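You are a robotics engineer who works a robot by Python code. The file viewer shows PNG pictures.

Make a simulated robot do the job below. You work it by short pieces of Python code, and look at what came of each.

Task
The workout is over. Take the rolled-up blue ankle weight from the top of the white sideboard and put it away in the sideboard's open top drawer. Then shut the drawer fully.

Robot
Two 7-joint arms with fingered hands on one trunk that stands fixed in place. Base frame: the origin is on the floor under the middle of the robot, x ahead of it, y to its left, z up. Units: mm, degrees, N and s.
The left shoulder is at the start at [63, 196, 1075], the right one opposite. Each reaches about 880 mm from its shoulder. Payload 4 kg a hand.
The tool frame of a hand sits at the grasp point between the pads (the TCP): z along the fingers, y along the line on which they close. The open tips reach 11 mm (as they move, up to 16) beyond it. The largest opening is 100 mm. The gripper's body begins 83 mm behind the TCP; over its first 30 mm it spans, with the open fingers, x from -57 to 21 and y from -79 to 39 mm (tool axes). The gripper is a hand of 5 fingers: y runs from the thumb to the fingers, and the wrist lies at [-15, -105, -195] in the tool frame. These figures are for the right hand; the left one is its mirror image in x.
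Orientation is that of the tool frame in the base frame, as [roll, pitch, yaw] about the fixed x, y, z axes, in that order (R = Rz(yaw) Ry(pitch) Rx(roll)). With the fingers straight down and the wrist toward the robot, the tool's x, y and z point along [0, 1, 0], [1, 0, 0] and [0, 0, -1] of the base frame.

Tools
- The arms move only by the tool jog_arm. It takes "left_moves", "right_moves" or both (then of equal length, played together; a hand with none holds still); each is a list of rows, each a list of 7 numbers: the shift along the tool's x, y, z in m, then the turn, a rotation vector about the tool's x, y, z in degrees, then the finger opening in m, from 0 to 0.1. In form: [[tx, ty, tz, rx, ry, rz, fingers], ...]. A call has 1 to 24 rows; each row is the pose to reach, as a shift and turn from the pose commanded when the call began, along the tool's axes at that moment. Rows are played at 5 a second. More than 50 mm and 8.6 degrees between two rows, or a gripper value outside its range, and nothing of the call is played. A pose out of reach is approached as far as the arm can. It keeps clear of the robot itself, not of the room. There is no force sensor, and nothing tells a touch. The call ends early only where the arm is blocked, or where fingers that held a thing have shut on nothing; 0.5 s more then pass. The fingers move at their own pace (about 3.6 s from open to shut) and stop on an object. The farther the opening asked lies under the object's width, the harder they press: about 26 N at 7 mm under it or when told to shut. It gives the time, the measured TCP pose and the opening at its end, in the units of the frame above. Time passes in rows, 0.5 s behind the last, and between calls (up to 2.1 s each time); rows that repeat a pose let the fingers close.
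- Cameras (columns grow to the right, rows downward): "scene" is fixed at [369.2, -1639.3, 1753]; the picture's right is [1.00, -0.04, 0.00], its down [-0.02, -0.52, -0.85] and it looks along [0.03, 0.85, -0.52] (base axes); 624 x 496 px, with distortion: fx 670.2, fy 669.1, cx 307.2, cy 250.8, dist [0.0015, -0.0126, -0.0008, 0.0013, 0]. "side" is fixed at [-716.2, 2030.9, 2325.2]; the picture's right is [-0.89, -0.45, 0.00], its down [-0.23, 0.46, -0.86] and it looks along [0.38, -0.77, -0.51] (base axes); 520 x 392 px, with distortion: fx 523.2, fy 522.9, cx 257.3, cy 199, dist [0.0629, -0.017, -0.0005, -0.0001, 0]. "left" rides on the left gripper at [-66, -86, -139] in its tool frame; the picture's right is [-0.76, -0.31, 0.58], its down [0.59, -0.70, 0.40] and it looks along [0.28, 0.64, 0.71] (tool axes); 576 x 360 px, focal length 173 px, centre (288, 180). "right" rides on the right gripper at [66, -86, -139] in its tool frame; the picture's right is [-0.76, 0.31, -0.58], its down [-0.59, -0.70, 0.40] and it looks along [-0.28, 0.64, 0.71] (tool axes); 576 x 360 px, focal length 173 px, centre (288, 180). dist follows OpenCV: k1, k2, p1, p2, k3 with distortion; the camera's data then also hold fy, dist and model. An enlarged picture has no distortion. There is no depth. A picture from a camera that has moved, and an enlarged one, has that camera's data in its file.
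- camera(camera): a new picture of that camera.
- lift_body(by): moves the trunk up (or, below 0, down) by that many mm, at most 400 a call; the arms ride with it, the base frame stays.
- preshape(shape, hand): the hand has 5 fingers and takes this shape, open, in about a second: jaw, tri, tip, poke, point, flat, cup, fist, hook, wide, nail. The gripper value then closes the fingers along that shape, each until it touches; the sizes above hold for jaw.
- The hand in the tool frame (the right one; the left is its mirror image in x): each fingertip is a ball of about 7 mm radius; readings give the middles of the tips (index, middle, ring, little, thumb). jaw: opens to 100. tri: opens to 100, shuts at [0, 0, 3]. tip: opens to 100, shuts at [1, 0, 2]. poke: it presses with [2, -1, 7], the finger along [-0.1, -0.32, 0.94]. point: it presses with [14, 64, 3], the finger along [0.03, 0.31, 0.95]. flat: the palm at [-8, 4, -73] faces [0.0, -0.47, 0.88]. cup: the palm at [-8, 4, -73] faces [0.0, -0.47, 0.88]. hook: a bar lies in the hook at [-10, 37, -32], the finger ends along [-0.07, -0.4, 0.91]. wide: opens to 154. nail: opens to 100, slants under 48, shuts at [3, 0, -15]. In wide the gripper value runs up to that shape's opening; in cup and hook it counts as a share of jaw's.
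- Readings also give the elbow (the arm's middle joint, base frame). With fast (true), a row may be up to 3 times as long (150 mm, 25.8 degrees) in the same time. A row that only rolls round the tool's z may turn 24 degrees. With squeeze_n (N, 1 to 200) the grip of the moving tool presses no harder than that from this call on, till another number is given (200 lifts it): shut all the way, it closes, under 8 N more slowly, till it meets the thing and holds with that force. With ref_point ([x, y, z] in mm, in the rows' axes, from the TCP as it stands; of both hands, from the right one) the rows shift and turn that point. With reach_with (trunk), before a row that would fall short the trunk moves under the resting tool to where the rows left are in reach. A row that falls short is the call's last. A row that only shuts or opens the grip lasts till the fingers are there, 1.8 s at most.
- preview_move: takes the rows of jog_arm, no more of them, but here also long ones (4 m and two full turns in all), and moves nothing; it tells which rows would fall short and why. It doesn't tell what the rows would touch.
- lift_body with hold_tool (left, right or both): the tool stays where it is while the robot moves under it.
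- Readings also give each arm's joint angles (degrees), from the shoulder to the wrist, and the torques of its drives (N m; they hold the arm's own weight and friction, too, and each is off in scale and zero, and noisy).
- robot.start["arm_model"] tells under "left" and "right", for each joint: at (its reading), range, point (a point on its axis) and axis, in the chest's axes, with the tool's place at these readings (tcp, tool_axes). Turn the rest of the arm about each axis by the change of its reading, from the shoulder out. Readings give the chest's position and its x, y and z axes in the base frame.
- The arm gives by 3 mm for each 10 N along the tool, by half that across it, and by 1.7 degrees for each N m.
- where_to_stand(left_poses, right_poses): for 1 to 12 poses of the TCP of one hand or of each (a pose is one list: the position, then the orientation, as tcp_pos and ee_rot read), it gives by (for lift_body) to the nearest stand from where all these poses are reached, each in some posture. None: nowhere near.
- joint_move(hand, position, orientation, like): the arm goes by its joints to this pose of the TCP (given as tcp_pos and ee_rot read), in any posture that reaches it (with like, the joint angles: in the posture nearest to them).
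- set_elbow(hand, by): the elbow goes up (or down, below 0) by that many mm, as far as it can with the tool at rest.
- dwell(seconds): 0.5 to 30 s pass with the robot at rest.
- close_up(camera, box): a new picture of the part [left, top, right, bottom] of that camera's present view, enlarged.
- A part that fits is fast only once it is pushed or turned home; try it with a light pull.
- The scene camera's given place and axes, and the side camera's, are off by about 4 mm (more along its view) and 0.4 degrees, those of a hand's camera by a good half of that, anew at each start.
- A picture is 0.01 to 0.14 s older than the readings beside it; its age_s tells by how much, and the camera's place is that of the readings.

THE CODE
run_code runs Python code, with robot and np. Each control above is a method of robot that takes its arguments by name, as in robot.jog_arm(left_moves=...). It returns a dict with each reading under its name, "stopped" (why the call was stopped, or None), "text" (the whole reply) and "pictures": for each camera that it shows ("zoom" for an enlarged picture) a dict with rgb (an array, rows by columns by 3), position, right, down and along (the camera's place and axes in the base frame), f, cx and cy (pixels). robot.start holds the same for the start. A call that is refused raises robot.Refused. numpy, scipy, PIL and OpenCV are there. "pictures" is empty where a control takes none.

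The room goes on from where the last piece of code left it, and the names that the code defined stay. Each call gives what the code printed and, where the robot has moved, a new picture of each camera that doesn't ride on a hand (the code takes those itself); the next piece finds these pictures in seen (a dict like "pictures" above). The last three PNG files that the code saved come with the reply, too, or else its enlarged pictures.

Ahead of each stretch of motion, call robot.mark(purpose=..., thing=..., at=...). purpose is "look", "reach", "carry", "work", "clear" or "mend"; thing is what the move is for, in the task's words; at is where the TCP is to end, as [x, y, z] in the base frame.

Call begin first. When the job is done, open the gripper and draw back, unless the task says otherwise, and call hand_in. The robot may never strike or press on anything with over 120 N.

Request:
begin()

```text
The code runs in /workdir/runs/start0.
t: 0.0
left_tcp_pos: [622.5, 55.5, 992.3]
left_ee_rot: [180.0, 0.0, 90.0]
left_gripper_width: 100.0
left_shape: jaw
left_fingertips: [[-6.0, 55.0, 0.0], [10.3, 56.6, 3.5], [28.2, 58.2, 0.2], [42.7, 53.3, -20.9], [0.5, -58.0, 2.2]]
left_joint angles: [72.6, 9.1, -31.2, 96.7, 23.3, -115.0, 35.5]
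left_joint torques: [23.44, -1.4, 5.28, 0.97, -0.55, 0.64, 0.11]
left_elbow: [386.1, 234.1, 952.7]
right_tcp_pos: [463.4, -357.9, 1005.4]
right_ee_rot: [-180.0, 0.0, 90.1]
right_gripper_width: 99.9
right_shape: jaw
right_fingertips: [[5.7, 54.3, -0.7], [-12.2, 56.5, 3.6], [-28.0, 57.1, 0.4], [-42.3, 52.6, -21.4], [-0.3, -58.7, 2.7]]
right_joint angles: [48.9, 77.8, -10.5, 123.6, 76.1, -91.2, 34.9]
right_joint torques: [7.96, 10.56, 6.47, -1.21, -0.43, 0.47, -0.12]
right_elbow: [136.4, -531.1, 1035.8]
trunk travel left (down, up): [-274.0, 473.0]
chest position: [43.8, -0.4, 1076.8]
chest axes: [[0.9896, -0.0002, -0.1436], [0.0002, 1.0, 0.0001], [0.1436, -0.0002, 0.9896]]
at 0 s; pictures: scene, side
```

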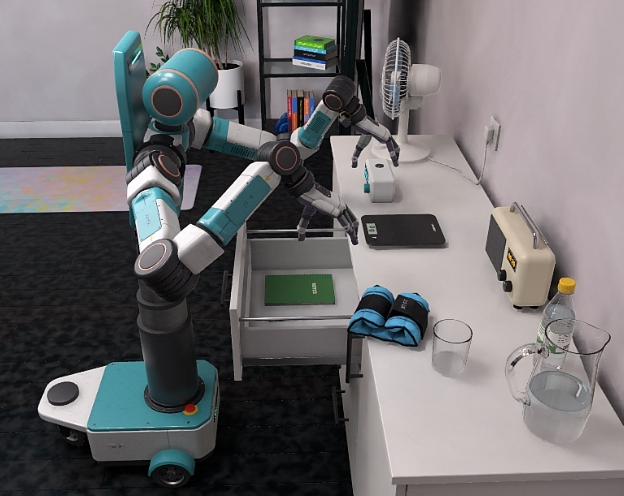

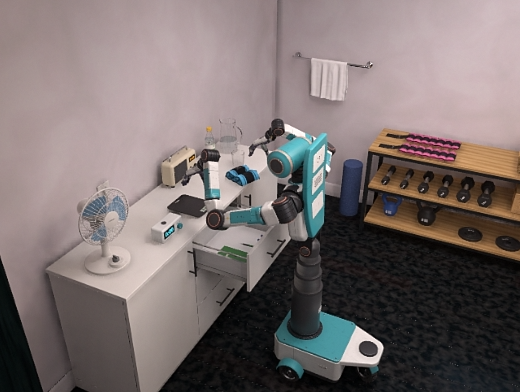

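```python
from PIL import Image
import json
print(robot.start.keys())
print(robot.start['arm_model'])
def save(p,name,scale=1):
    im=Image.fromarray(np.asarray(p['rgb']).astype(np.uint8))
    if scale!=1: im=im.resize((im.width*scale,im.height*scale),Image.LANCZOS)
    im.save(name)
def info(p): return {k:v for k,v in p.items() if k!='rgb'}
z1=robot.close_up(camera='scene',box=[325,260,475,380])['pictures']['zoom']
print(info(z1), z1['rgb'].shape)
save(z1,'z1.png')
z2=robot.close_up(camera='side',box=[205,145,285,205])['pictures']['zoom']
save(z2,'z2.png')
print(info(z2))
z3=robot.close_up(camera='scene',box=[200,205,420,400])['pictures']['zoom']
save(z3,'z3.png')
print(info(z3))
```

```text
dict_keys(['stopped', 'text', 't', 'left_tcp_pos', 'left_ee_rot', 'left_gripper_width', 'left_shape', 'left_fingertips', 'left_joint angles', 'left_joint torques', 'left_elbow', 'right_tcp_pos', 'right_ee_rot', 'right_gripper_width', 'right_shape', 'right_fingertips', 'right_joint angles', 'right_joint torques', 'right_elbow', 'trunk travel left (down, up)', 'chest position', 'chest axes', 'pictures', 'arm_model'])
{'left': {'at': [72.65, 9.06, -31.21, 96.75, 23.27, -115.0, 35.54], 'range': [[-66.0, 170.0], [-23.0, 147.0], [-147.0, 147.0], [2.0, 144.0], [-164.0, 164.0], [-115.0, 115.0], [-172.0, 172.0]], 'point': [[19.5, 125.3, 0.2], [19.5, 196.3, 0.2], [116.6, 212.5, -30.1], [353.2, 234.8, -76.6], [405.1, 184.3, 0.6], [452.4, 70.9, 177.5], [491.4, 70.9, 138.8]], 'axis': [[0.0, -1.0, 0.0001], [0.2978, 0.0001, 0.9546], [-0.9427, -0.1573, 0.2941], [-0.0258, -0.8447, -0.5346], [-0.2195, 0.5265, -0.8213], [-0.409, -0.814, -0.4125], [-0.7099, -0.0001, 0.7043]], 'slides': [False, False, False, False, False, False, False], 'tcp': [584.4, 55.9, -0.4], 'tool_axes': [[-0.0004, 1.0, -0.0002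], [0.9897, 0.0004, 0.1431], [0.1431, -0.0001, -0.9897]]}, 'right': {'at': [48.9, 77.77, -10.48, 123.58, 76.12, -91.18, 34.86], 'range': [[-66.0, 170.0], [-23.0, 147.0], [-147.0, 147.0], [2.0, 144.0], [-164.0, 164.0], [-115.0, 115.0], [-172.0, 172.0]], 'point': [[19.5, -125.1, 0.3], [19.5, -196.1, 0.3], [35.9, -296.7, -14.0], [98.0, -530.3, -28.5], [172.1, -496.3, 39.1], [293.1, -373.0, 167.7], [332.2, -373.0, 129.0]], 'axis': [[0.0, -1.0, 0.0001], [-0.657, -0.0001, -0.7539], [0.1597, -0.9773, -0.1391], [-0.6049, -0.2082, 0.7686], [0.5616, 0.5727, 0.5972], [0.4029, -0.8196, 0.4072], [0.711, 0.0001, -0.7032]], 'slides': [False, False, False, False, False, False, False], 'tcp': [425.4, -358.0, -10.0], 'tool_axes': [[-0.0013, 1.0, -0.0011], [0.9895, 0.0014, 0.1446], [0.1446, -0.0009, -0.9895]]}}
{'position': array([  369.2, -1639.3,  1753. ]), 'right': array([ 0.9992, -0.0391,  0.    ]), 'down': array([-0.0204, -0.5213, -0.8531]), 'along': array([ 0.0333,  0.8525, -0.5217]), 'f': 2767.8, 'cx': -71.1, 'cy': -38.1, 'age_s': 0.03} (497, 624, 3)
{'position': array([-716.2, 2030.9, 2325.2]), 'right': array([-0.8946, -0.4468,  0.    ]), 'down': array([-0.2293,  0.459 , -0.8583]), 'along': array([ 0.3835, -0.7679, -0.5131]), 'f': 3403.0, 'cx': 339.9, 'cy': 351.7, 'age_s': 0.031}
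{'position': array([  369.2, -1639.3,  1753. ]), 'right': array([ 0.9992, -0.0391,  0.    ]), 'down': array([-0.0204, -0.5213, -0.8531]), 'along': array([ 0.0333,  0.8525, -0.5217]), 'f': 1702.9, 'cx': 305.1, 'cy': 116.4, 'age_s': 0.03}
at 0 s; pictures: z1.png, z2.png, z3.png
```

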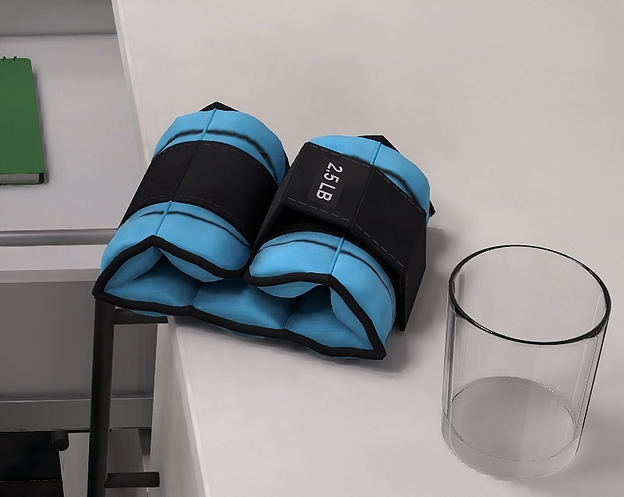

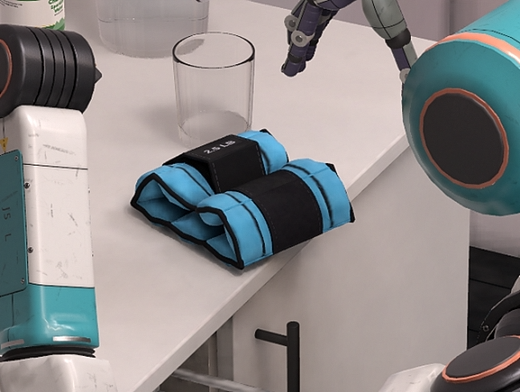

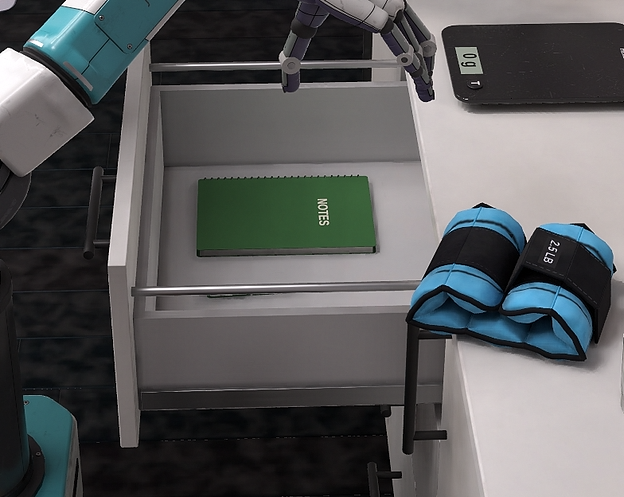

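```python
r0=robot.camera(camera='right')['pictures']['right']
l0=robot.camera(camera='left')['pictures']['left']
print(info(r0));print(info(l0))
save(r0,'r0.png',2);save(l0,'l0.png',2)
z4=robot.close_up(camera='side',box=[180,210,300,300])['pictures']['zoom']
save(z4,'z4.png',2);print(info(z4))
```

```text
{'position': array([ 375.8, -291.5, 1144.5]), 'right': array([ 0.3093, -0.7555,  0.5774]), 'down': array([-0.7012, -0.5914, -0.3982]), 'along': array([ 0.6424, -0.2818, -0.7127]), 'f': 173.2, 'cx': 288.0, 'cy': 180.0, 'age_s': 0.045}
{'position': array([ 535.6,  -10.5, 1131.3]), 'right': array([-0.3092, -0.7565, -0.5762]), 'down': array([-0.7041,  0.5894, -0.396 ]), 'along': array([ 0.6392,  0.2833, -0.715 ]), 'f': 173.2, 'cx': 288.0, 'cy': 180.0, 'age_s': 0.051}
{'position': array([-716.2, 2030.9, 2325.2]), 'right': array([-0.8946, -0.4468,  0.    ]), 'down': array([-0.2293,  0.459 , -0.8583]), 'along': array([ 0.3835, -0.7679, -0.5131]), 'f': 2269.4, 'cx': 334.7, 'cy': -46.7, 'age_s': 0.031}
at 0 s; pictures: r0.png, l0.png, z4.png
```

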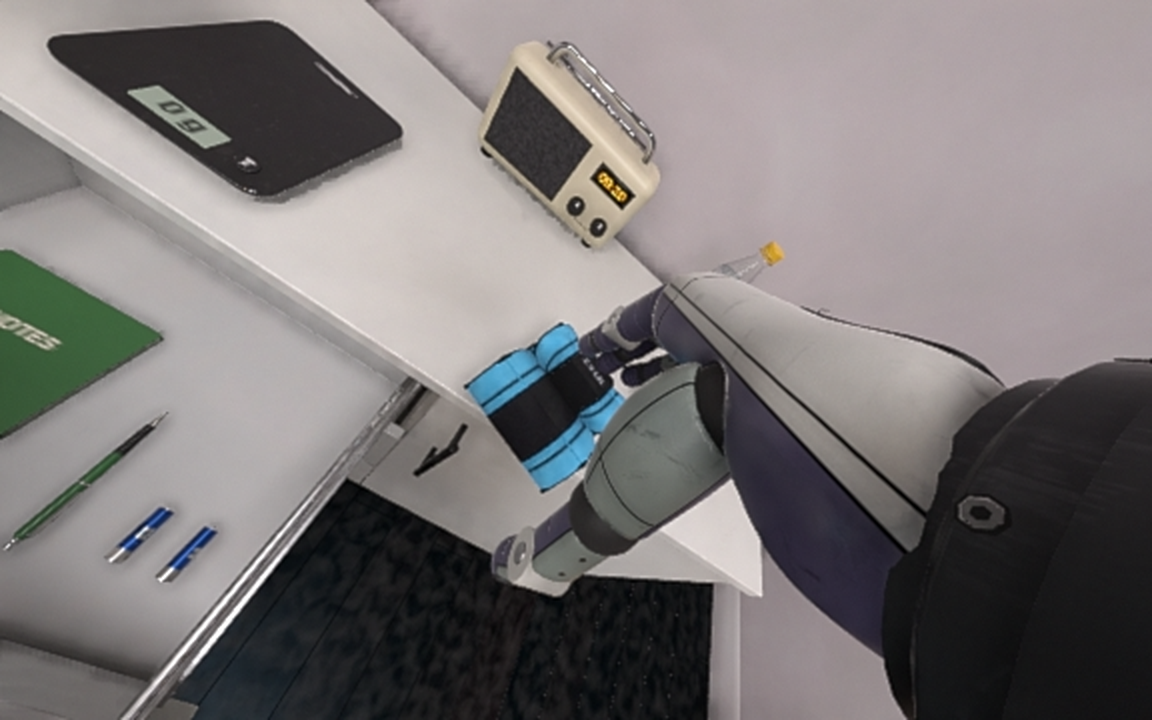

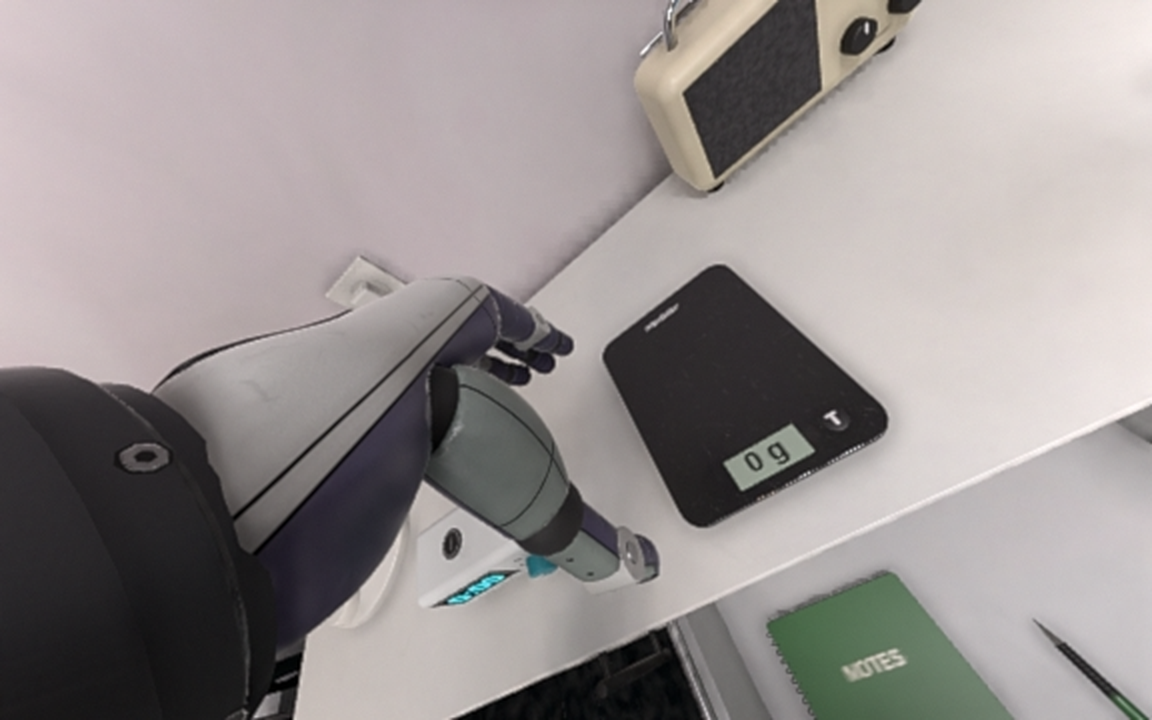

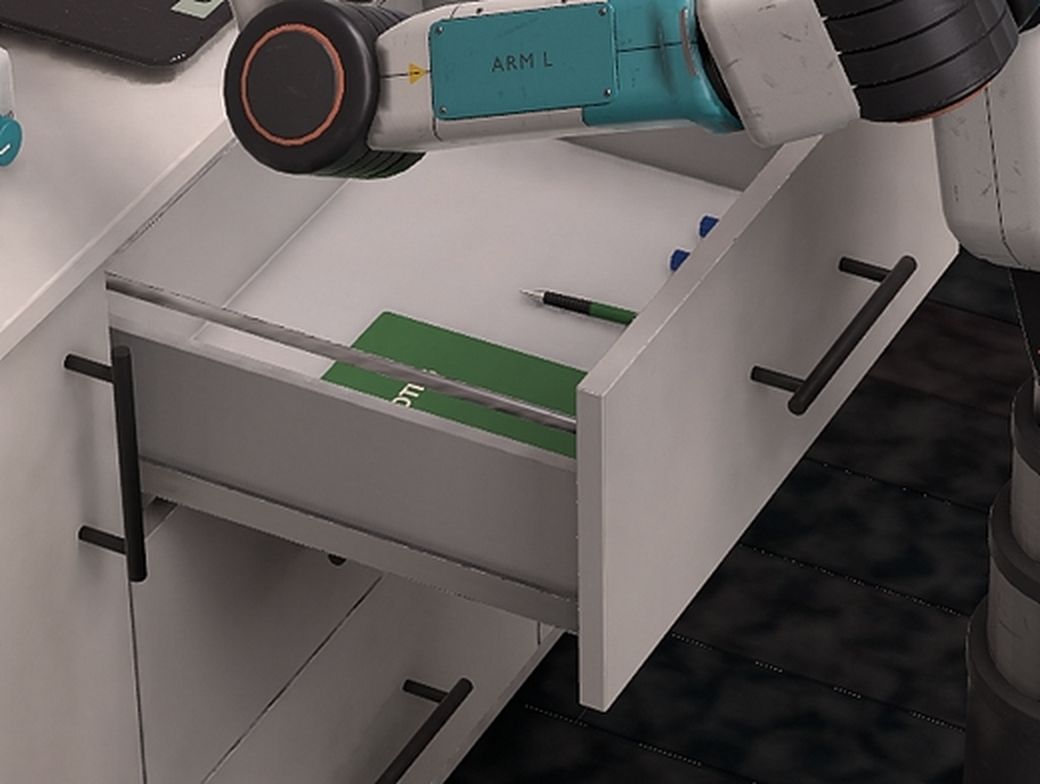

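```python
def ray(p,u,v,s=1):
    # u,v in saved image with scale s
    u=(u+0.5)/s-0.5; v=(v+0.5)/s-0.5
    d=np.array(p['along'])+np.array(p['right'])*(u-p['cx'])/p['f']+np.array(p['down'])*(v-p['cy'])/p.get('fy',p['f'])
    return np.array(p['position'],float),d/np.linalg.norm(d)
def tri(*rays):
    A=np.zeros((3,3));b=np.zeros(3)
    for o,d in rays:
        M=np.eye(3)-np.outer(d,d);A+=M;b+=M@o
    X=np.linalg.solve(A,b)
    return X.round(1),[round(float(np.linalg.norm(np.cross(X-o,d))),1) for o,d in rays]
def hit(r,val,ax=2):
    o,d=r; return (o+d*(val-o[ax])/d[ax]).round(1)
def proj(p,X,s=1):
    d=np.array(X,float)-p['position'];z=d@p['along']
    u=p['cx']+p['f']*(d@p['right'])/z; v=p['cy']+p['f']*(d@p['down'])/z
    return np.array([(u+.5)*s-.5,(v+.5)*s-.5])
np.set_printoptions(suppress=True,precision=2,linewidth=150)
print('w corner near-front',tri(ray(z1,95,293),ray(z2,354,220),ray(r0,543,491,2)))
print('w corner far-front',tri(ray(z2,242,268),ray(r0,466,387,2)))
print('notebook corner',tri(ray(z3,376,247),ray(z4,384,311,2),ray(r0,162,337,2),ray(l0,892,573,2)))
print('pen tip',tri(ray(z4,520,292,2),ray(r0,168,412,2),ray(l0,1034,620,2)))
a=robot.close_up(camera='scene',box=[335,275,439,358])['pictures']['zoom'];save(a,'a.png',2)
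b=robot.close_up(camera='side',box=[200,142,287,208])['pictures']['zoom'];save(b,'b.png',2)
c=robot.close_up(camera='right',box=[195,145,355,255])['pictures']['zoom'];save(c,'c.png',2)
print(info(c))
```

```text
w corner near-front (array([ 505.6, -449.2,  811.8]), [1.1, 3.1, 3.5])
w corner far-front (array([ 554.2, -321.7,  813.8]), [3.3, 3.3])
notebook corner (array([511.4, -25.7, 588.7]), [4.8, 6.7, 6.7, 3.2])
pen tip (array([446.2, -91.4, 587.2]), [6.3, 3.9, 3.6])
{'position': array([ 375.8, -291.5, 1144.5]), 'right': array([ 0.31, -0.76,  0.58]), 'down': array([-0.7 , -0.59, -0.4 ]), 'along': array([ 0.64, -0.28, -0.71]), 'f': 566.8, 'cx': 330.5, 'cy': 114.5, 'age_s': 0.045}
at 0 s; pictures: a.png, b.png, c.png
```

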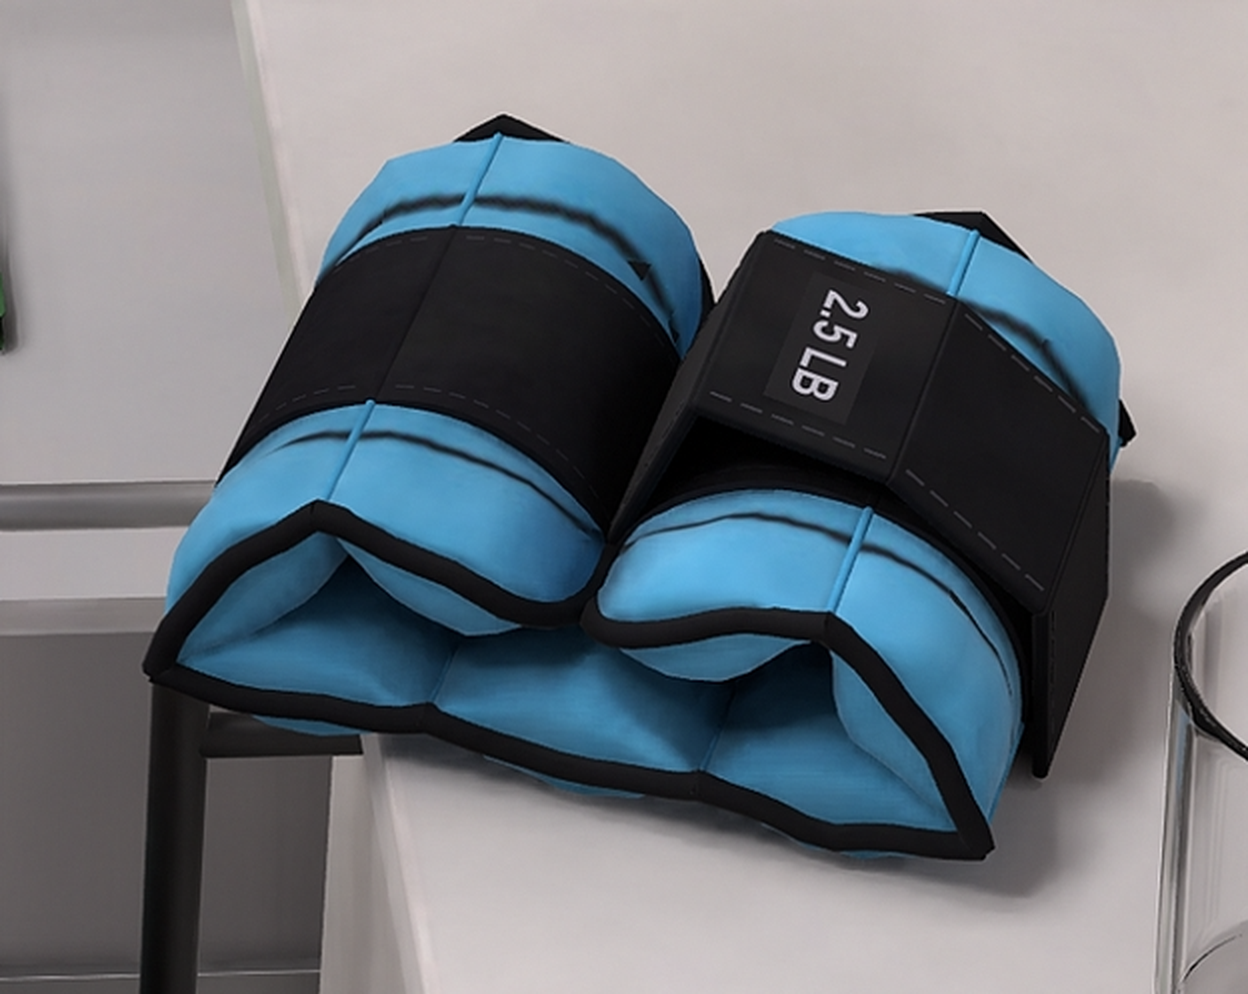

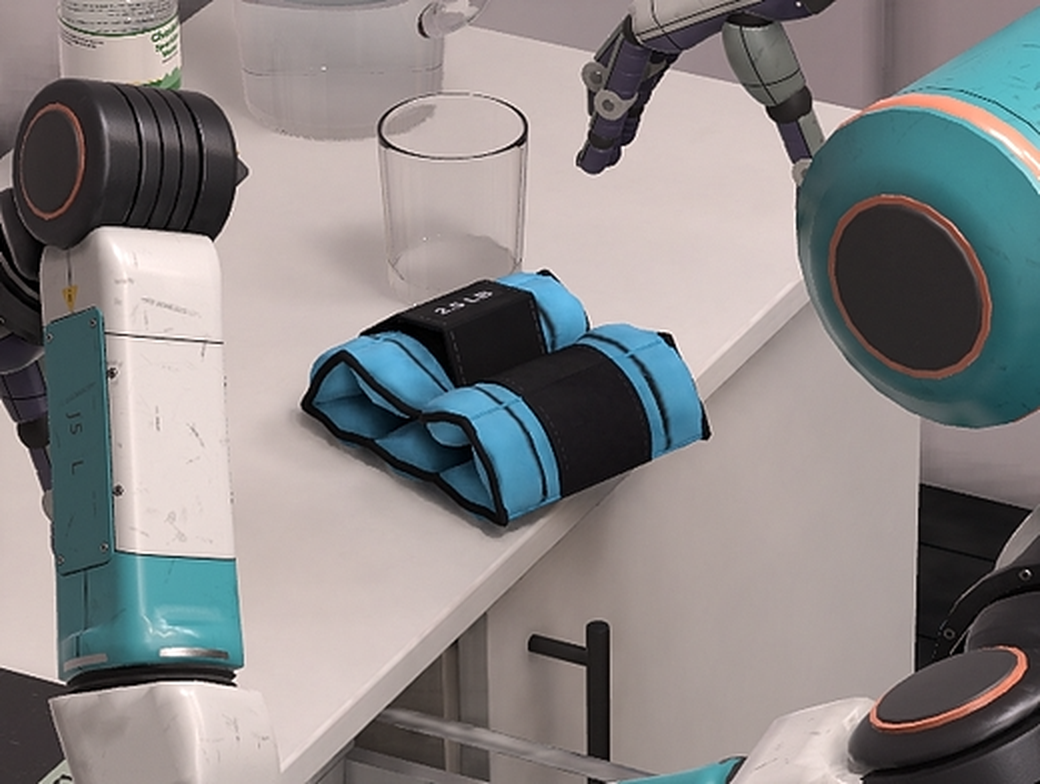

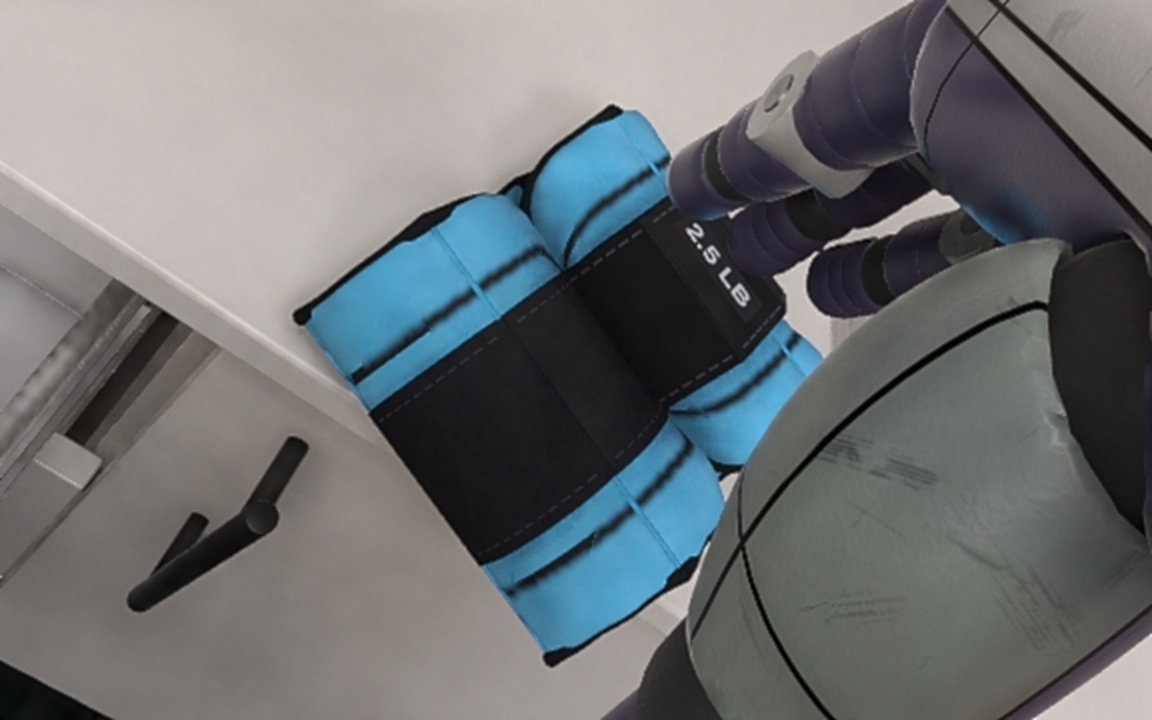

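```python
A=lambda u,v:ray(a,u,v,2);B=lambda u,v:ray(b,u,v,2);C=lambda u,v:ray(c,u,v,2)
R0=lambda u,v:ray(r0,u,v,2);L0=lambda u,v:ray(l0,u,v,2);Z4=lambda u,v:ray(z4,u,v,2);Z3=lambda u,v:ray(z3,u,v)
print('front corner -y',tri(A(152,668),B(706,435),C(551,659)))
print('front corner +y',tri(B(502,521),C(301,317)))
print('back corner +y',tri(A(1130,437),B(305,407),C(613,109)))
print('back corner -y',hit(A(985,850),812))
print('front ridge -y',tri(A(320,512),B(668,338),C(682,575)))
print('front ridge +y',tri(A(503,120),B(468,424),C(425,220)))
print('back ridge -y',tri(A(830,622),B(546,273)))
print('back ridge +y',tri(A(980,217),B(341,353)))
print('strap front ridge +y',tri(A(457,226),B(520,393),C(500,320)))
print('strap front ridge -y',tri(A(372,402),B(614,358),C(618,475)))
print('valley +y',tri(B(418,417),C(520,185)))
print('label 2',tri(A(845,300),B(444,311),C(697,237)))
print('label B',tri(A(815,385),B(482,294),C(738,297)))
print('handle top',tri(B(598,626),C(262,517)))
print('glass rim ctr',tri(ray(z1,529,294),B(452,125)))
print('glass base ctr',tri(ray(z1,513,425),B(456,272)))
d1=robot.close_up(camera='scene',box=[210,205,314,288])['pictures']['zoom'];save(d1,'d1.png',2)
d2=robot.close_up(camera='scene',box=[210,300,314,385])['pictures']['zoom'];save(d2,'d2.png',2)
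d3=robot.close_up(camera='right',box=[0,160,300,360])['pictures']['zoom'];save(d3,'d3.png',2)
```

```text
front corner -y (array([ 505.8, -449. ,  812. ]), [1.2, 4.4, 4.5])
front corner +y (array([ 554.9, -321.9,  814.6]), [4.3, 4.3])
back corner +y (array([ 706.7, -382.6,  813.6]), [3.6, 1.7, 4.0])
back corner -y [ 653.6 -509.9  812. ]
front ridge -y (array([ 533.8, -460.3,  855.5]), [1.4, 4.0, 5.0])
front ridge +y (array([ 583.4, -334.4,  855.7]), [1.8, 2.6, 3.8])
back ridge -y (array([ 624.8, -497.9,  856.9]), [1.4, 1.4])
back ridge +y (array([ 675.2, -372.2,  857.3]), [2.0, 2.0])
strap front ridge +y (array([ 570.8, -370.5,  856.7]), [1.2, 5.2, 5.3])
strap front ridge -y (array([ 548. , -427. ,  856.3]), [0.9, 3.8, 3.8])
valley +y (array([ 624.4, -356.1,  841.9]), [0.1, 0.1])
label 2 (array([ 638.6, -415.5,  867.7]), [0.7, 3.6, 4.2])
label B (array([ 629.4, -440.1,  866.9]), [0.3, 4.7, 4.7])
handle top (array([ 518.8, -355.1,  747.5]), [4.2, 4.2])
glass rim ctr (array([ 712.5, -561.6,  894.1]), [2.6, 2.6])
glass base ctr (array([ 713.1, -561.6,  808. ]), [1.4, 1.4])
at 0 s; pictures: d1.png, d2.png, d3.png
```

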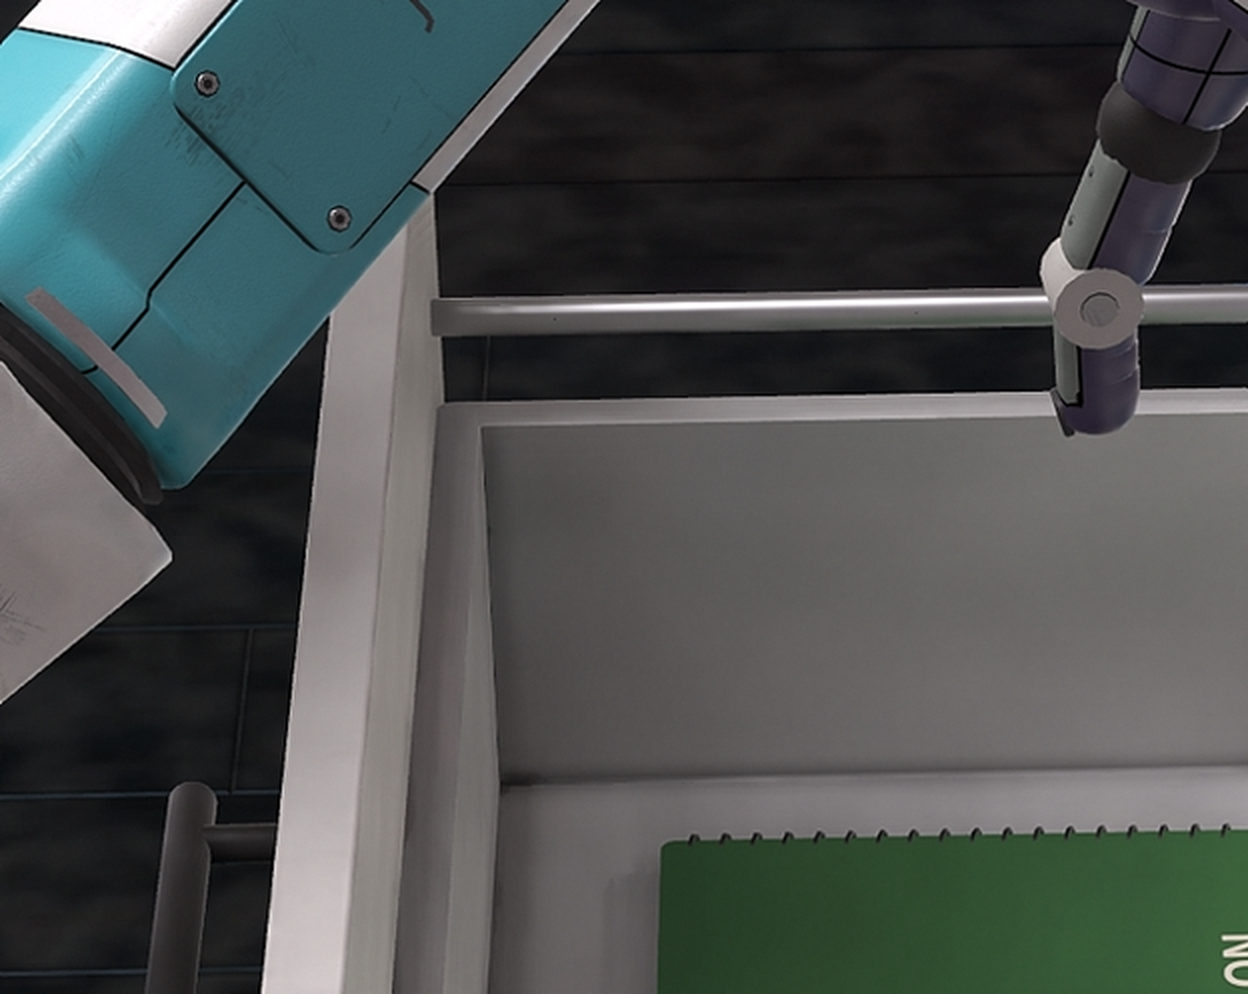

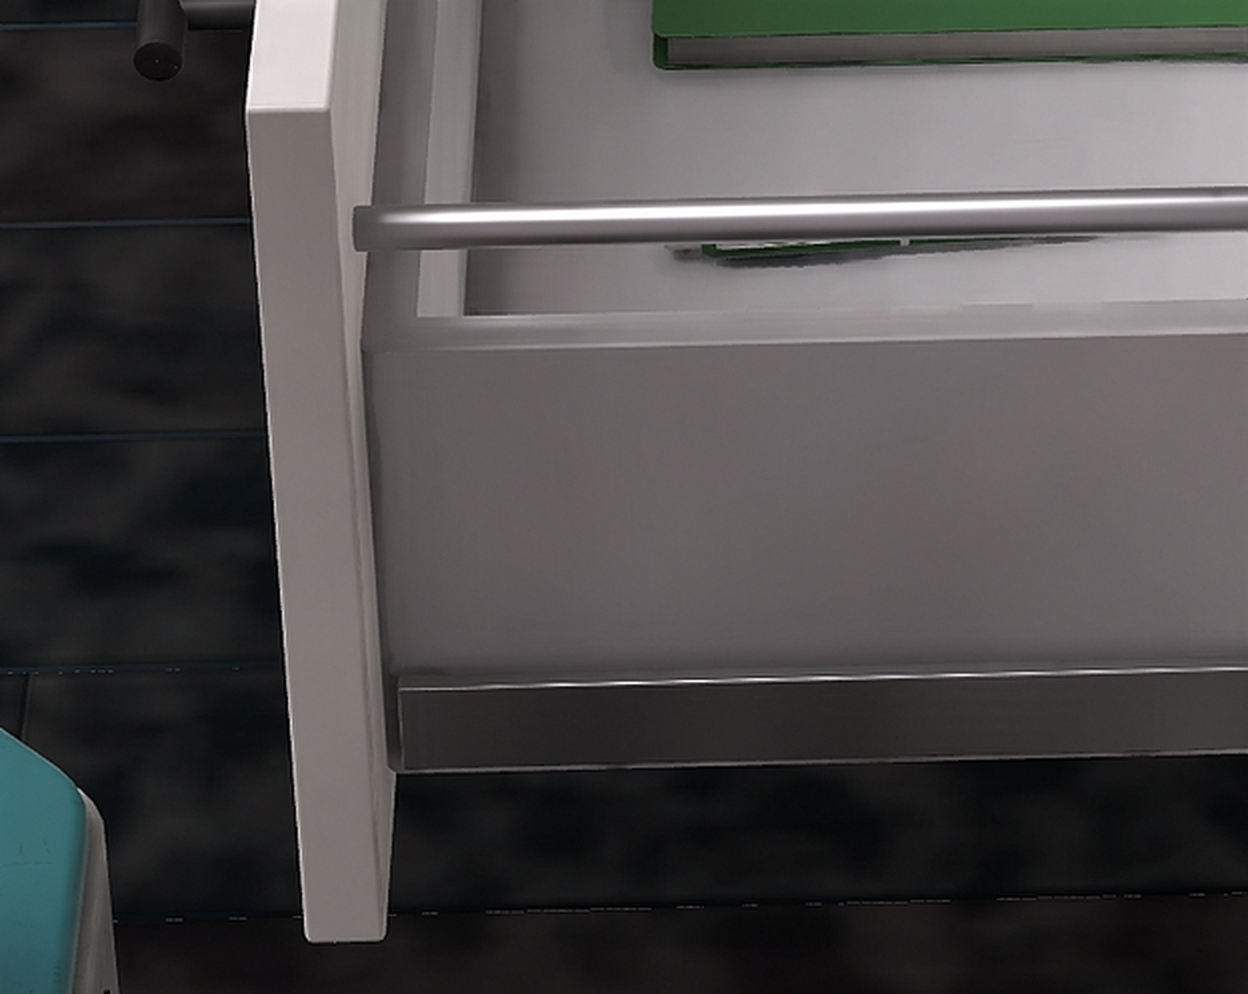

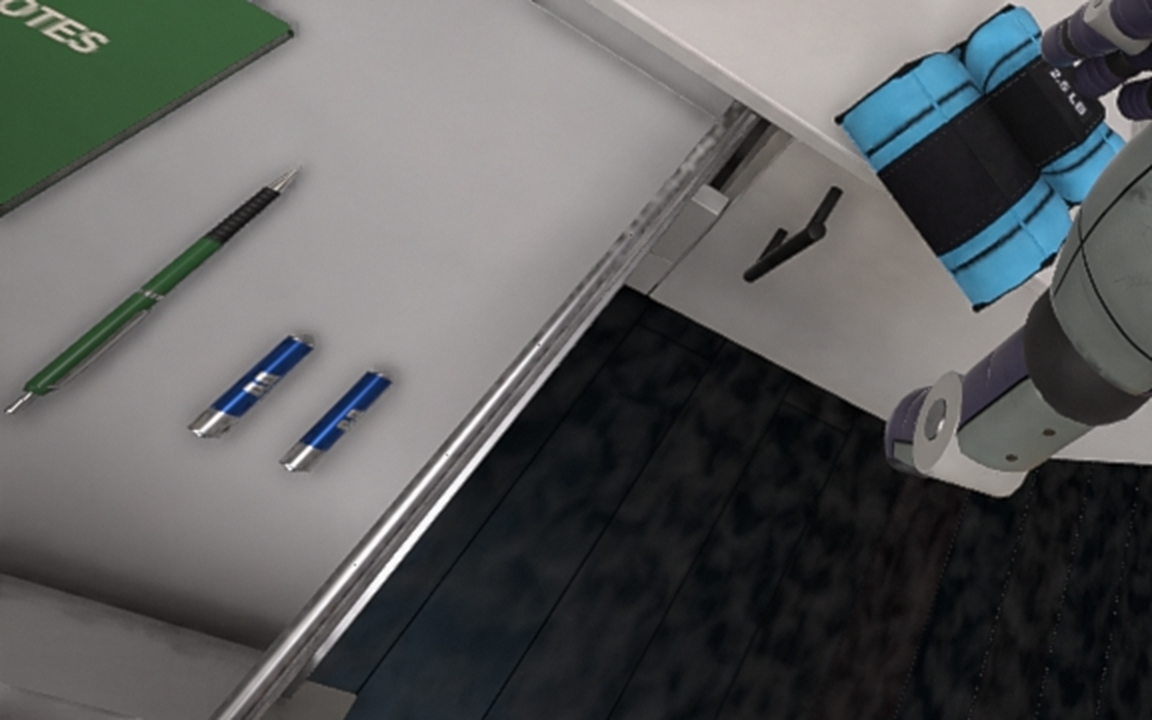

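```python
D1=lambda u,v:ray(d1,u,v,2);D2=lambda u,v:ray(d2,u,v,2);D3=lambda u,v:ray(d3,u,v,2)
print('handle -y end',tri(D2(157,60),Z4(908,263)))
print('handle +y end',tri(D1(192,797),Z4(797,407)))
print('front top +y inner',tri(D1(415,172),Z4(579,385)))
for z in (775,780,785):
  print('front top -y outer',hit(D2(247,110),z),hit(D2(330,110),z),'+y',hit(Z4(601,394),z),hit(Z4(579,385),z))
print('battery1 end',tri(D3(301,342),Z4(675,260)),'battery2 end',tri(D3(381,376),Z4(703,226)))
zf=580
for n,uv in dict(b1a=(301,342),b1b=(198,432),b2a=(381,376),b2b=(289,467),pen0=(300,167),pen1=(8,410),nb=(294,33),nb2=(0,210)).items(): print(n,hit(D3(*uv),587))
for n,uv in dict(back1=(535,3),back2=(715,122),front1=(0,573),front2=(262,650)).items(): print(n,hit(D3(*uv),zf))
print('back floor corner +y',tri(R0(80,185),Z4(191,341)), hit(R0(80,185),zf),hit(Z4(191,341),zf),hit(Z4(345,182),zf))
print('floor -y side',hit(Z4(570,141),zf),hit(Z4(740,190),zf))
print('floor +y',hit(D1(500,785),zf),hit(D1(1240,766),zf))
print('notebook',[hit(Z3(*uv),590) for uv in [(198,179),(368,176),(376,247),(197,251)]])
# lines: intersect planes
def line2(r1,r2,q1,q2):
    n=np.cross(r1[1],r2[1]);out=[]
    for o,d in (q1,q2): out.append((o+d*((r1[0]-o)@n)/(d@n)).round(1))
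    return out
print('rail -y',line2(D2(360,228),D2(1240,208),D3(240,705),D3(730,120)))
print('rail +y',line2(D1(435,316),D1(1240,305),Z4(110,282),Z4(575,424)))
print('wall -y top outer',line2(D2(365,350),D2(1240,335),D3(315,665),D3(620,288)))
print('top edge',line2(B(290,770),B(790,290),R0(0,92),R0(430,378)))
for z in (798,802,806): print('top edge',[hit(r,z) for r in (A(240,0),A(440,990),R0(0,92),R0(430,378),B(290,770),B(790,290),L0(1150,397),L0(460,710))])
print('scale corner',tri(Z3(459,98),R0(258,197),L0(886,430)))
```

```text
handle -y end (array([ 194.5, -133.5,  662.1]), [2.0, 2.0])
handle +y end (array([194. ,  34. , 662.7]), [1.3, 1.3])
front top +y inner (array([254.2, 186.6, 758. ]), [8.4, 8.4])
front top -y outer [ 231.1 -308.8  775. ] [ 248.5 -309.5  775. ] +y [237.9 207.4 775. ] [252.9 205.5 775. ]
front top -y outer [ 231.8 -315.6  780. ] [ 249.1 -316.3  780. ] +y [234.9 213.3 780. ] [249.8 211.3 780. ]
front top -y outer [ 232.5 -322.4  785. ] [ 249.7 -323.1  785. ] +y [231.8 219.1 785. ] [246.7 217.2 785. ]
battery1 end (array([ 370.9, -163.9,  589.5]), [4.7, 4.7]) battery2 end (array([ 371.3, -206.9,  590. ]), [4.9, 4.9])
b1a [ 366.6 -165.3  587. ]
b1b [ 318.  -163.7  587. ]
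b2a [ 366.8 -208.5  587. ]
b2b [ 317.8 -207.2  587. ]
pen0 [441.1 -91.7 587. ]
pen1 [ 302.4 -100.3  587. ]
nb [504.7 -25.6 587. ]
nb2 [367.3 -24.1 587. ]
back1 [610.6 -95.9 580. ]
back2 [ 606.9 -258.1  580. ]
front1 [ 252.6 -149.8  580. ]
front2 [ 253.  -257.1  580. ]
back floor corner +y (array([577.7, 117.1, 644.2]), [4.9, 4.9]) [609.6 172.7 580. ] [620.9  46.1 580. ] [ 623.1 -156.   580. ]
floor -y side [ 509.3 -268.8  580. ] [ 378.5 -267.5  580. ]
floor +y [261.5 162.7 580. ] [460.1 164.3 580. ]
notebook [array([305.5, 118.2, 590. ]), array([515.7, 116.7, 590. ]), array([514.5, -33.1, 590. ]), array([306.5, -32.8, 590. ])]
rail -y [array([ 268.4, -272. ,  715.4]), array([ 558.1, -272.5,  715.4])]
rail +y [array([591.5, 172.6, 717.1]), array([272.9, 173.4, 718.7])]
wall -y top outer [array([ 277.2, -283.4,  690.5]), array([ 446.8, -284.4,  689.7])]
top edge [array([538.8,  56.8, 812.9]), array([ 532.9, -288.9,  822.1])]
top edge [array([ 548.1, -203.1,  798. ]), array([ 552. , -528.5,  798. ]), array([546.2,  72.5, 798. ]), array([ 544.7, -288.7,  798. ]), array([551.9, -96.4, 798. ]), array([ 554.5, -640.9,  798. ]), array([ 545.9, -187.2,  798. ]), array([547.5, 399.4, 798. ])]
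top edge [array([ 547.4, -209.2,  802. ]), array([ 551.2, -533.1,  802. ]), array([544.2,  68.3, 802. ]), array([ 542.7, -288.8,  802. ]), array([548.5, -90.9, 802. ]), array([ 551.1, -633.9,  802. ]), array([ 545.8, -185.1,  802. ]), array([547.3, 394.5, 802. ])]
top edge [array([ 546.6, -215.2,  806. ]), array([ 550.5, -537.8,  806. ]), array([542.2,  64.1, 806. ]), array([ 540.8, -288.8,  806. ]), array([545.2, -85.3, 806. ]), array([ 547.8, -626.9,  806. ]), array([ 545.7, -183. ,  806. ]), array([547.2, 389.6, 806. ])]
scale corner (array([591.9, -76.3, 815.3]), [3.8, 1.3, 2.8])
at 0 s; pictures: none, as the robot has not moved
```

```python
O=np.array([505.8,-449,0.]); ang=np.radians(-21.8)
U=np.array([np.cos(ang),np.sin(ang),0]);V=np.array([-np.sin(ang),np.cos(ang),0]);Zv=np.array([0,0,1.])
def uvz(X): X=np.array(X)-O; return np.array([X@U,X@V,X[2]]).round(1)
def W(u,v,z): return O+U*u+V*v+Zv*z
def hitv(r,v):
    o,d=r; t=(v-(o-O)@V)/(d@V); return uvz(o+d*t)
for n,uv in dict(P5=(152,668),P4=(428,716),P3=(697,785),P2=(985,848),P1=(830,622),P0=(590,620),P7=(575,608),P6=(320,512)).items(): print(n,hitv(A(*uv),0))
for X in ([570.8,-370.5,856.7],[548,-427,856.3],[554.9,-321.9,814.6],[706.7,-382.6,813.6],[624.4,-356.1,841.9],[712.5,-561.6,894]): print(uvz(X))
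for n,uv in dict(S0=(612,540),S1=(695,415),S2=(890,478),S3=(1040,610),S4=(1040,775)).items(): print(n,hitv(A(*uv),37))
for n,uv in dict(S1=(765,232),S2=(955,298),S3=(1105,432),S4=(1105,600)).items(): print(n,hitv(A(*uv),98))
e1=robot.close_up(camera='side',box=[378,115,465,180])['pictures']['zoom'];save(e1,'e1.png',2)
e2=robot.close_up(camera='side',box=[222,160,264,192])['pictures']['zoom'];save(e2,'e2.png',2)
e3=robot.close_up(camera='scene',box=[380,300,436,350])['pictures']['zoom']
im=np.asarray(e3['rgb']).astype(float)/255
Image.fromarray((im**0.5*255).astype(np.uint8)).resize((im.shape[1]*2,im.shape[0]*2),Image.LANCZOS).save('e3.png')
```

```text
P5 [  0.6  -0.  810.8]
P4 [ 54.2  -0.  813.6]
P3 [105.7   0.  811.2]
P2 [159.6   0.  811.1]
P1 [127.4   0.  854.8]
P0 [ 83.4   0.  843.8]
P7 [ 80.5   0.  845.8]
P6 [ 31.5  -0.  855.4]
[ 31.2  97.  856.7]
[ 31.   36.1 856.3]
[ -1.6 136.2 814.6]
[161.9 136.3 813.6]
[ 75.6 130.3 841.9]
[233.7 -27.8 894. ]
S0 [ 79.   37.  834.5]
S1 [ 92.8  37.  867. ]
S2 [129.9  37.  861.8]
S3 [159.9  37.  838.9]
S4 [163.3  37.  800.9]
S1 [ 91.9  98.  867.7]
S2 [129.3  98.  861.2]
S3 [160.4  98.  837.2]
S4 [164.1  98.  797.8]
at 0 s; pictures: e1.png, e2.png, e3.png
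```

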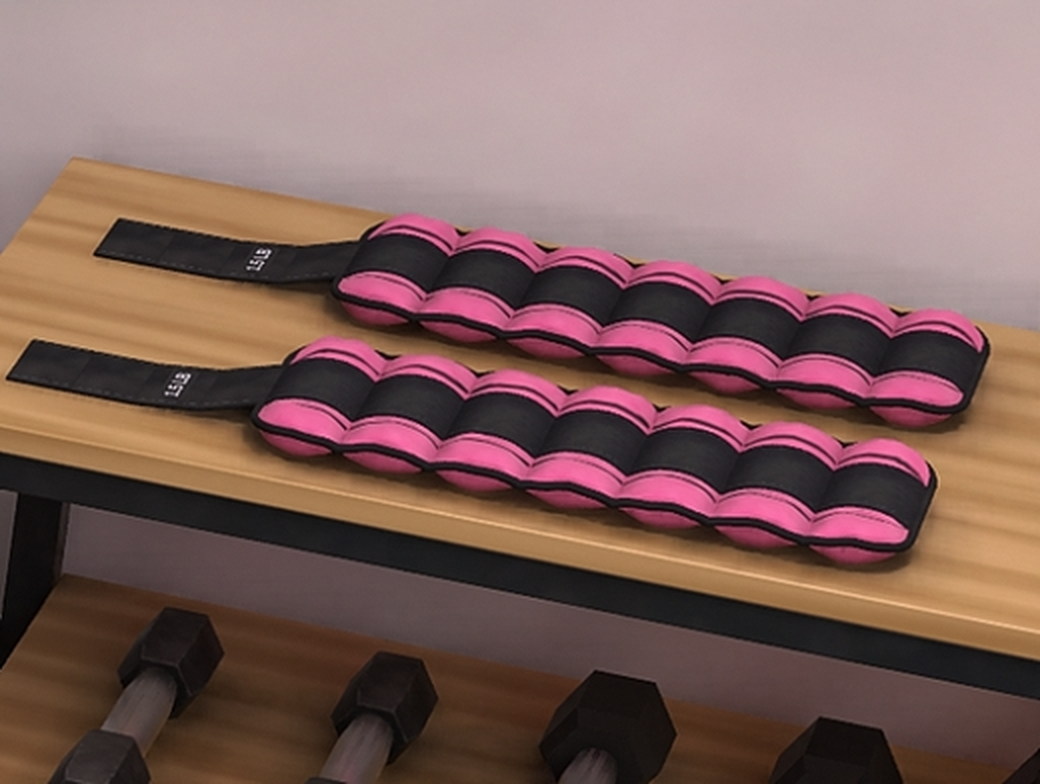

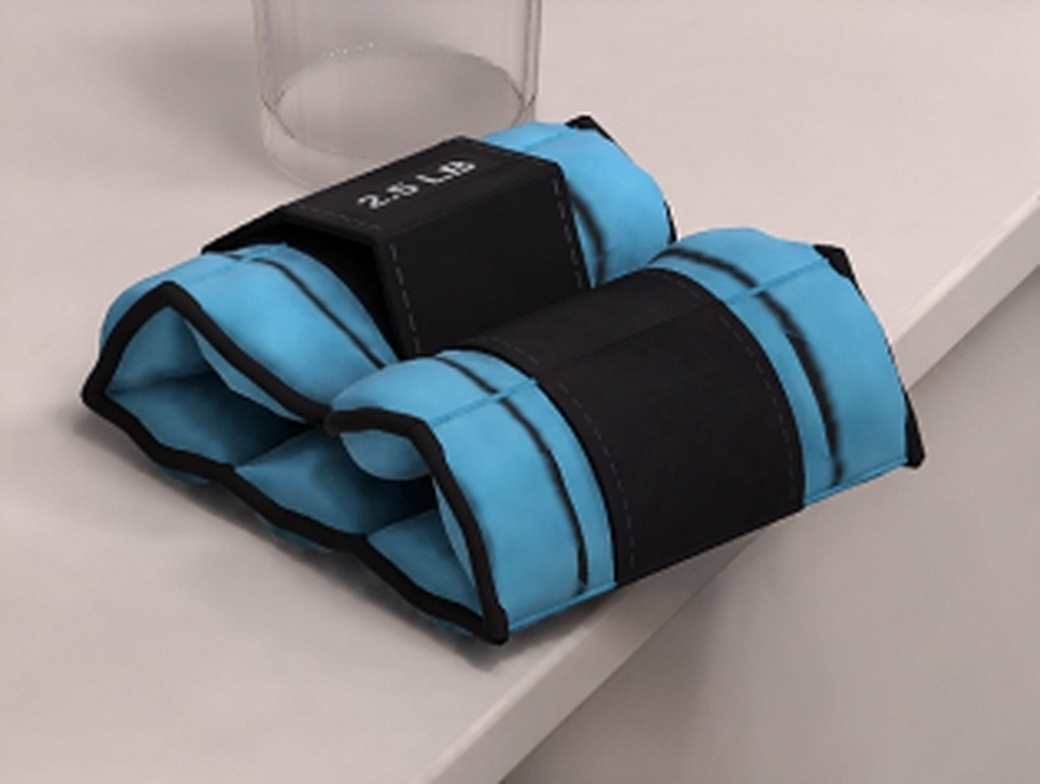

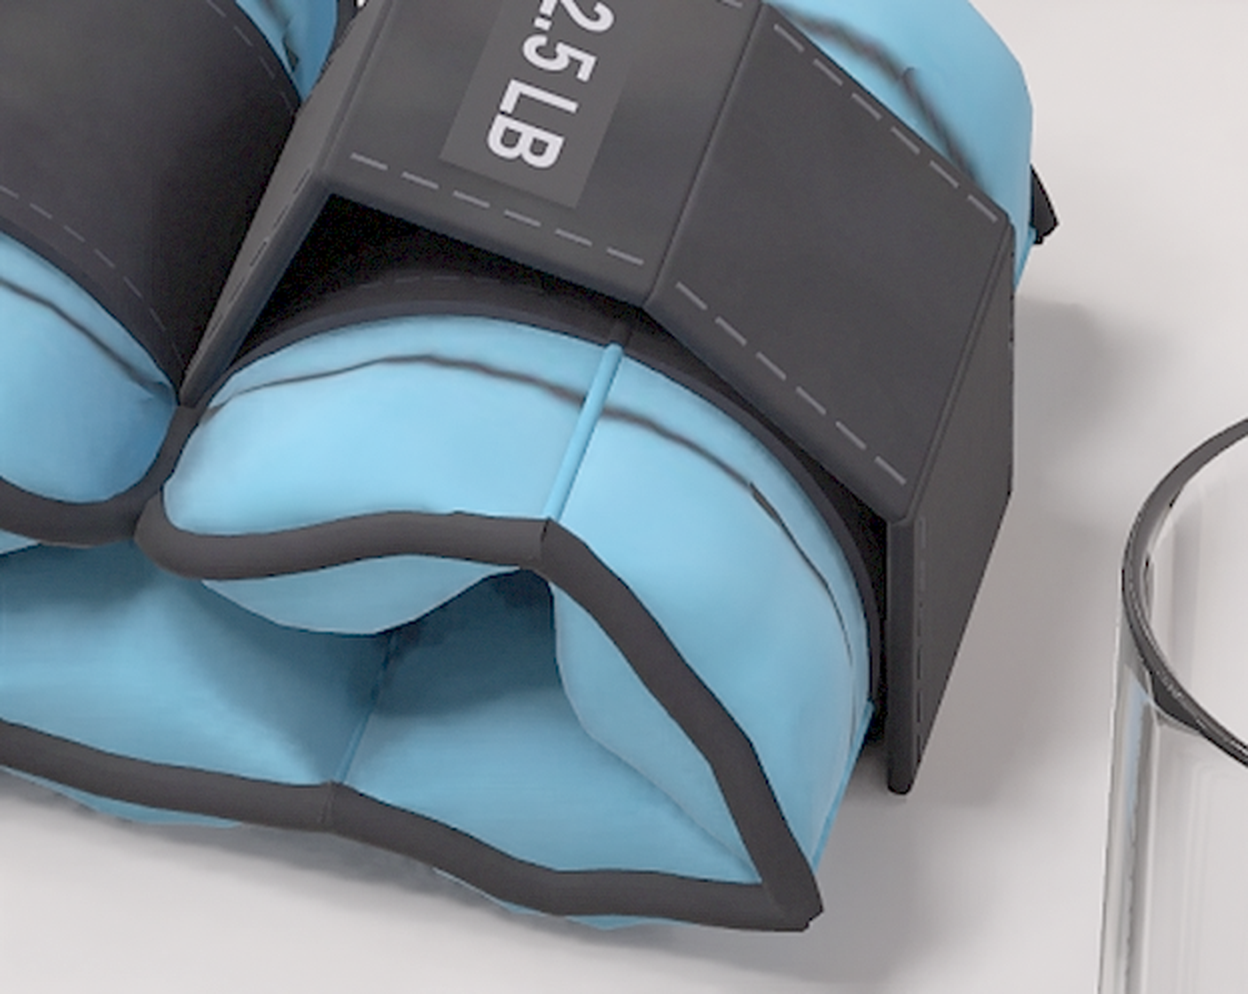

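```python
import cv2
from scipy.spatial.transform import Rotation as Rot, Slerp
h=robot.close_up(camera='scene',box=[240,130,390,255])['pictures']['zoom']
st=robot.start
def Rof(rpy): return Rot.from_euler('xyz',rpy,degrees=True).as_matrix()
Rt=Rof(st['right_ee_rot']);Pt=np.array(st['right_tcp_pos'])
# rectify on the tool's y-z plane
def rect(p,P0,e1,e2,r1,r2,s=4,grid=20):
    a1=np.arange(r1[0],r1[1],1/s);a2=np.arange(r2[0],r2[1],1/s)
    G=P0+a1[None,:,None]*e1+a2[:,None,None]*e2-p['position']
    z=G@p['along'];mu=(p['cx']+p['f']*(G@p['right'])/z).astype(np.float32);mv=(p['cy']+p['f']*(G@p['down'])/z).astype(np.float32)
    im=cv2.remap(np.ascontiguousarray(p['rgb']).astype(np.uint8),mu,mv,cv2.INTER_CUBIC)
    ov=im.copy()
    for g in range(int(np.ceil(r1[0]/grid))*grid,int(r1[1]),grid):
        x=int((g-r1[0])*s);cv2.line(ov,(x,0),(x,im.shape[0]),(255,255,0),1);cv2.putText(ov,str(g),(x+2,12),0,0.4,(255,0,0),1);cv2.putText(im,str(g),(x+2,12),0,0.4,(255,0,0),1)
    for g in range(int(np.ceil(r2[0]/grid))*grid,int(r2[1]),grid):
        y=int((g-r2[0])*s);cv2.line(ov,(0,y),(im.shape[1],y),(255,255,0),1);cv2.putText(ov,str(g),(2,y-2),0,0.4,(255,0,0),1);cv2.putText(im,str(g),(2,y-2),0,0.4,(255,0,0),1)
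    return cv2.addWeighted(im,0.65,ov,0.35,0)
im=rect(h,Pt,Rt[:,1],Rt[:,2],(-180,100),(-260,30),s=4)
for t in st['right_fingertips']:
    X=Pt+Rt@np.array(t); o=h['position'];d=X-o;Y=o+d*((Pt-o)@Rt[:,0])/(d@Rt[:,0]);q=Rt.T@(Y-Pt)
    cv2.circle(im,(int((q[1]+180)*4),int((q[2]+260)*4)),28,(0,255,0),1)
Image.fromarray(im).save('h.png')
h2=robot.close_up(camera='side',box=[225,110,305,170])['pictures']['zoom']
im=cv2.resize(np.ascontiguousarray(h2['rgb']).astype(np.uint8),None,fx=2,fy=2,interpolation=cv2.INTER_CUBIC)
for t in st['right_fingertips']:
    q=proj(h2,Pt+Rt@np.array(t),2);cv2.circle(im,(int(q[0]),int(q[1])),16,(0,255,0),1)
Image.fromarray(im).save('h2.png')
im=cv2.resize(np.ascontiguousarray(r0['rgb']).astype(np.uint8),None,fx=2,fy=2,interpolation=cv2.INTER_CUBIC)
for t in st['right_fingertips']:
    q=proj(r0,Pt+Rt@np.array(t),2);cv2.circle(im,(int(q[0]),int(q[1])),12,(0,255,0),1)
Image.fromarray(im).save('h3.png')
```

```text
at 0 s; pictures: h.png, h2.png, h3.png
```

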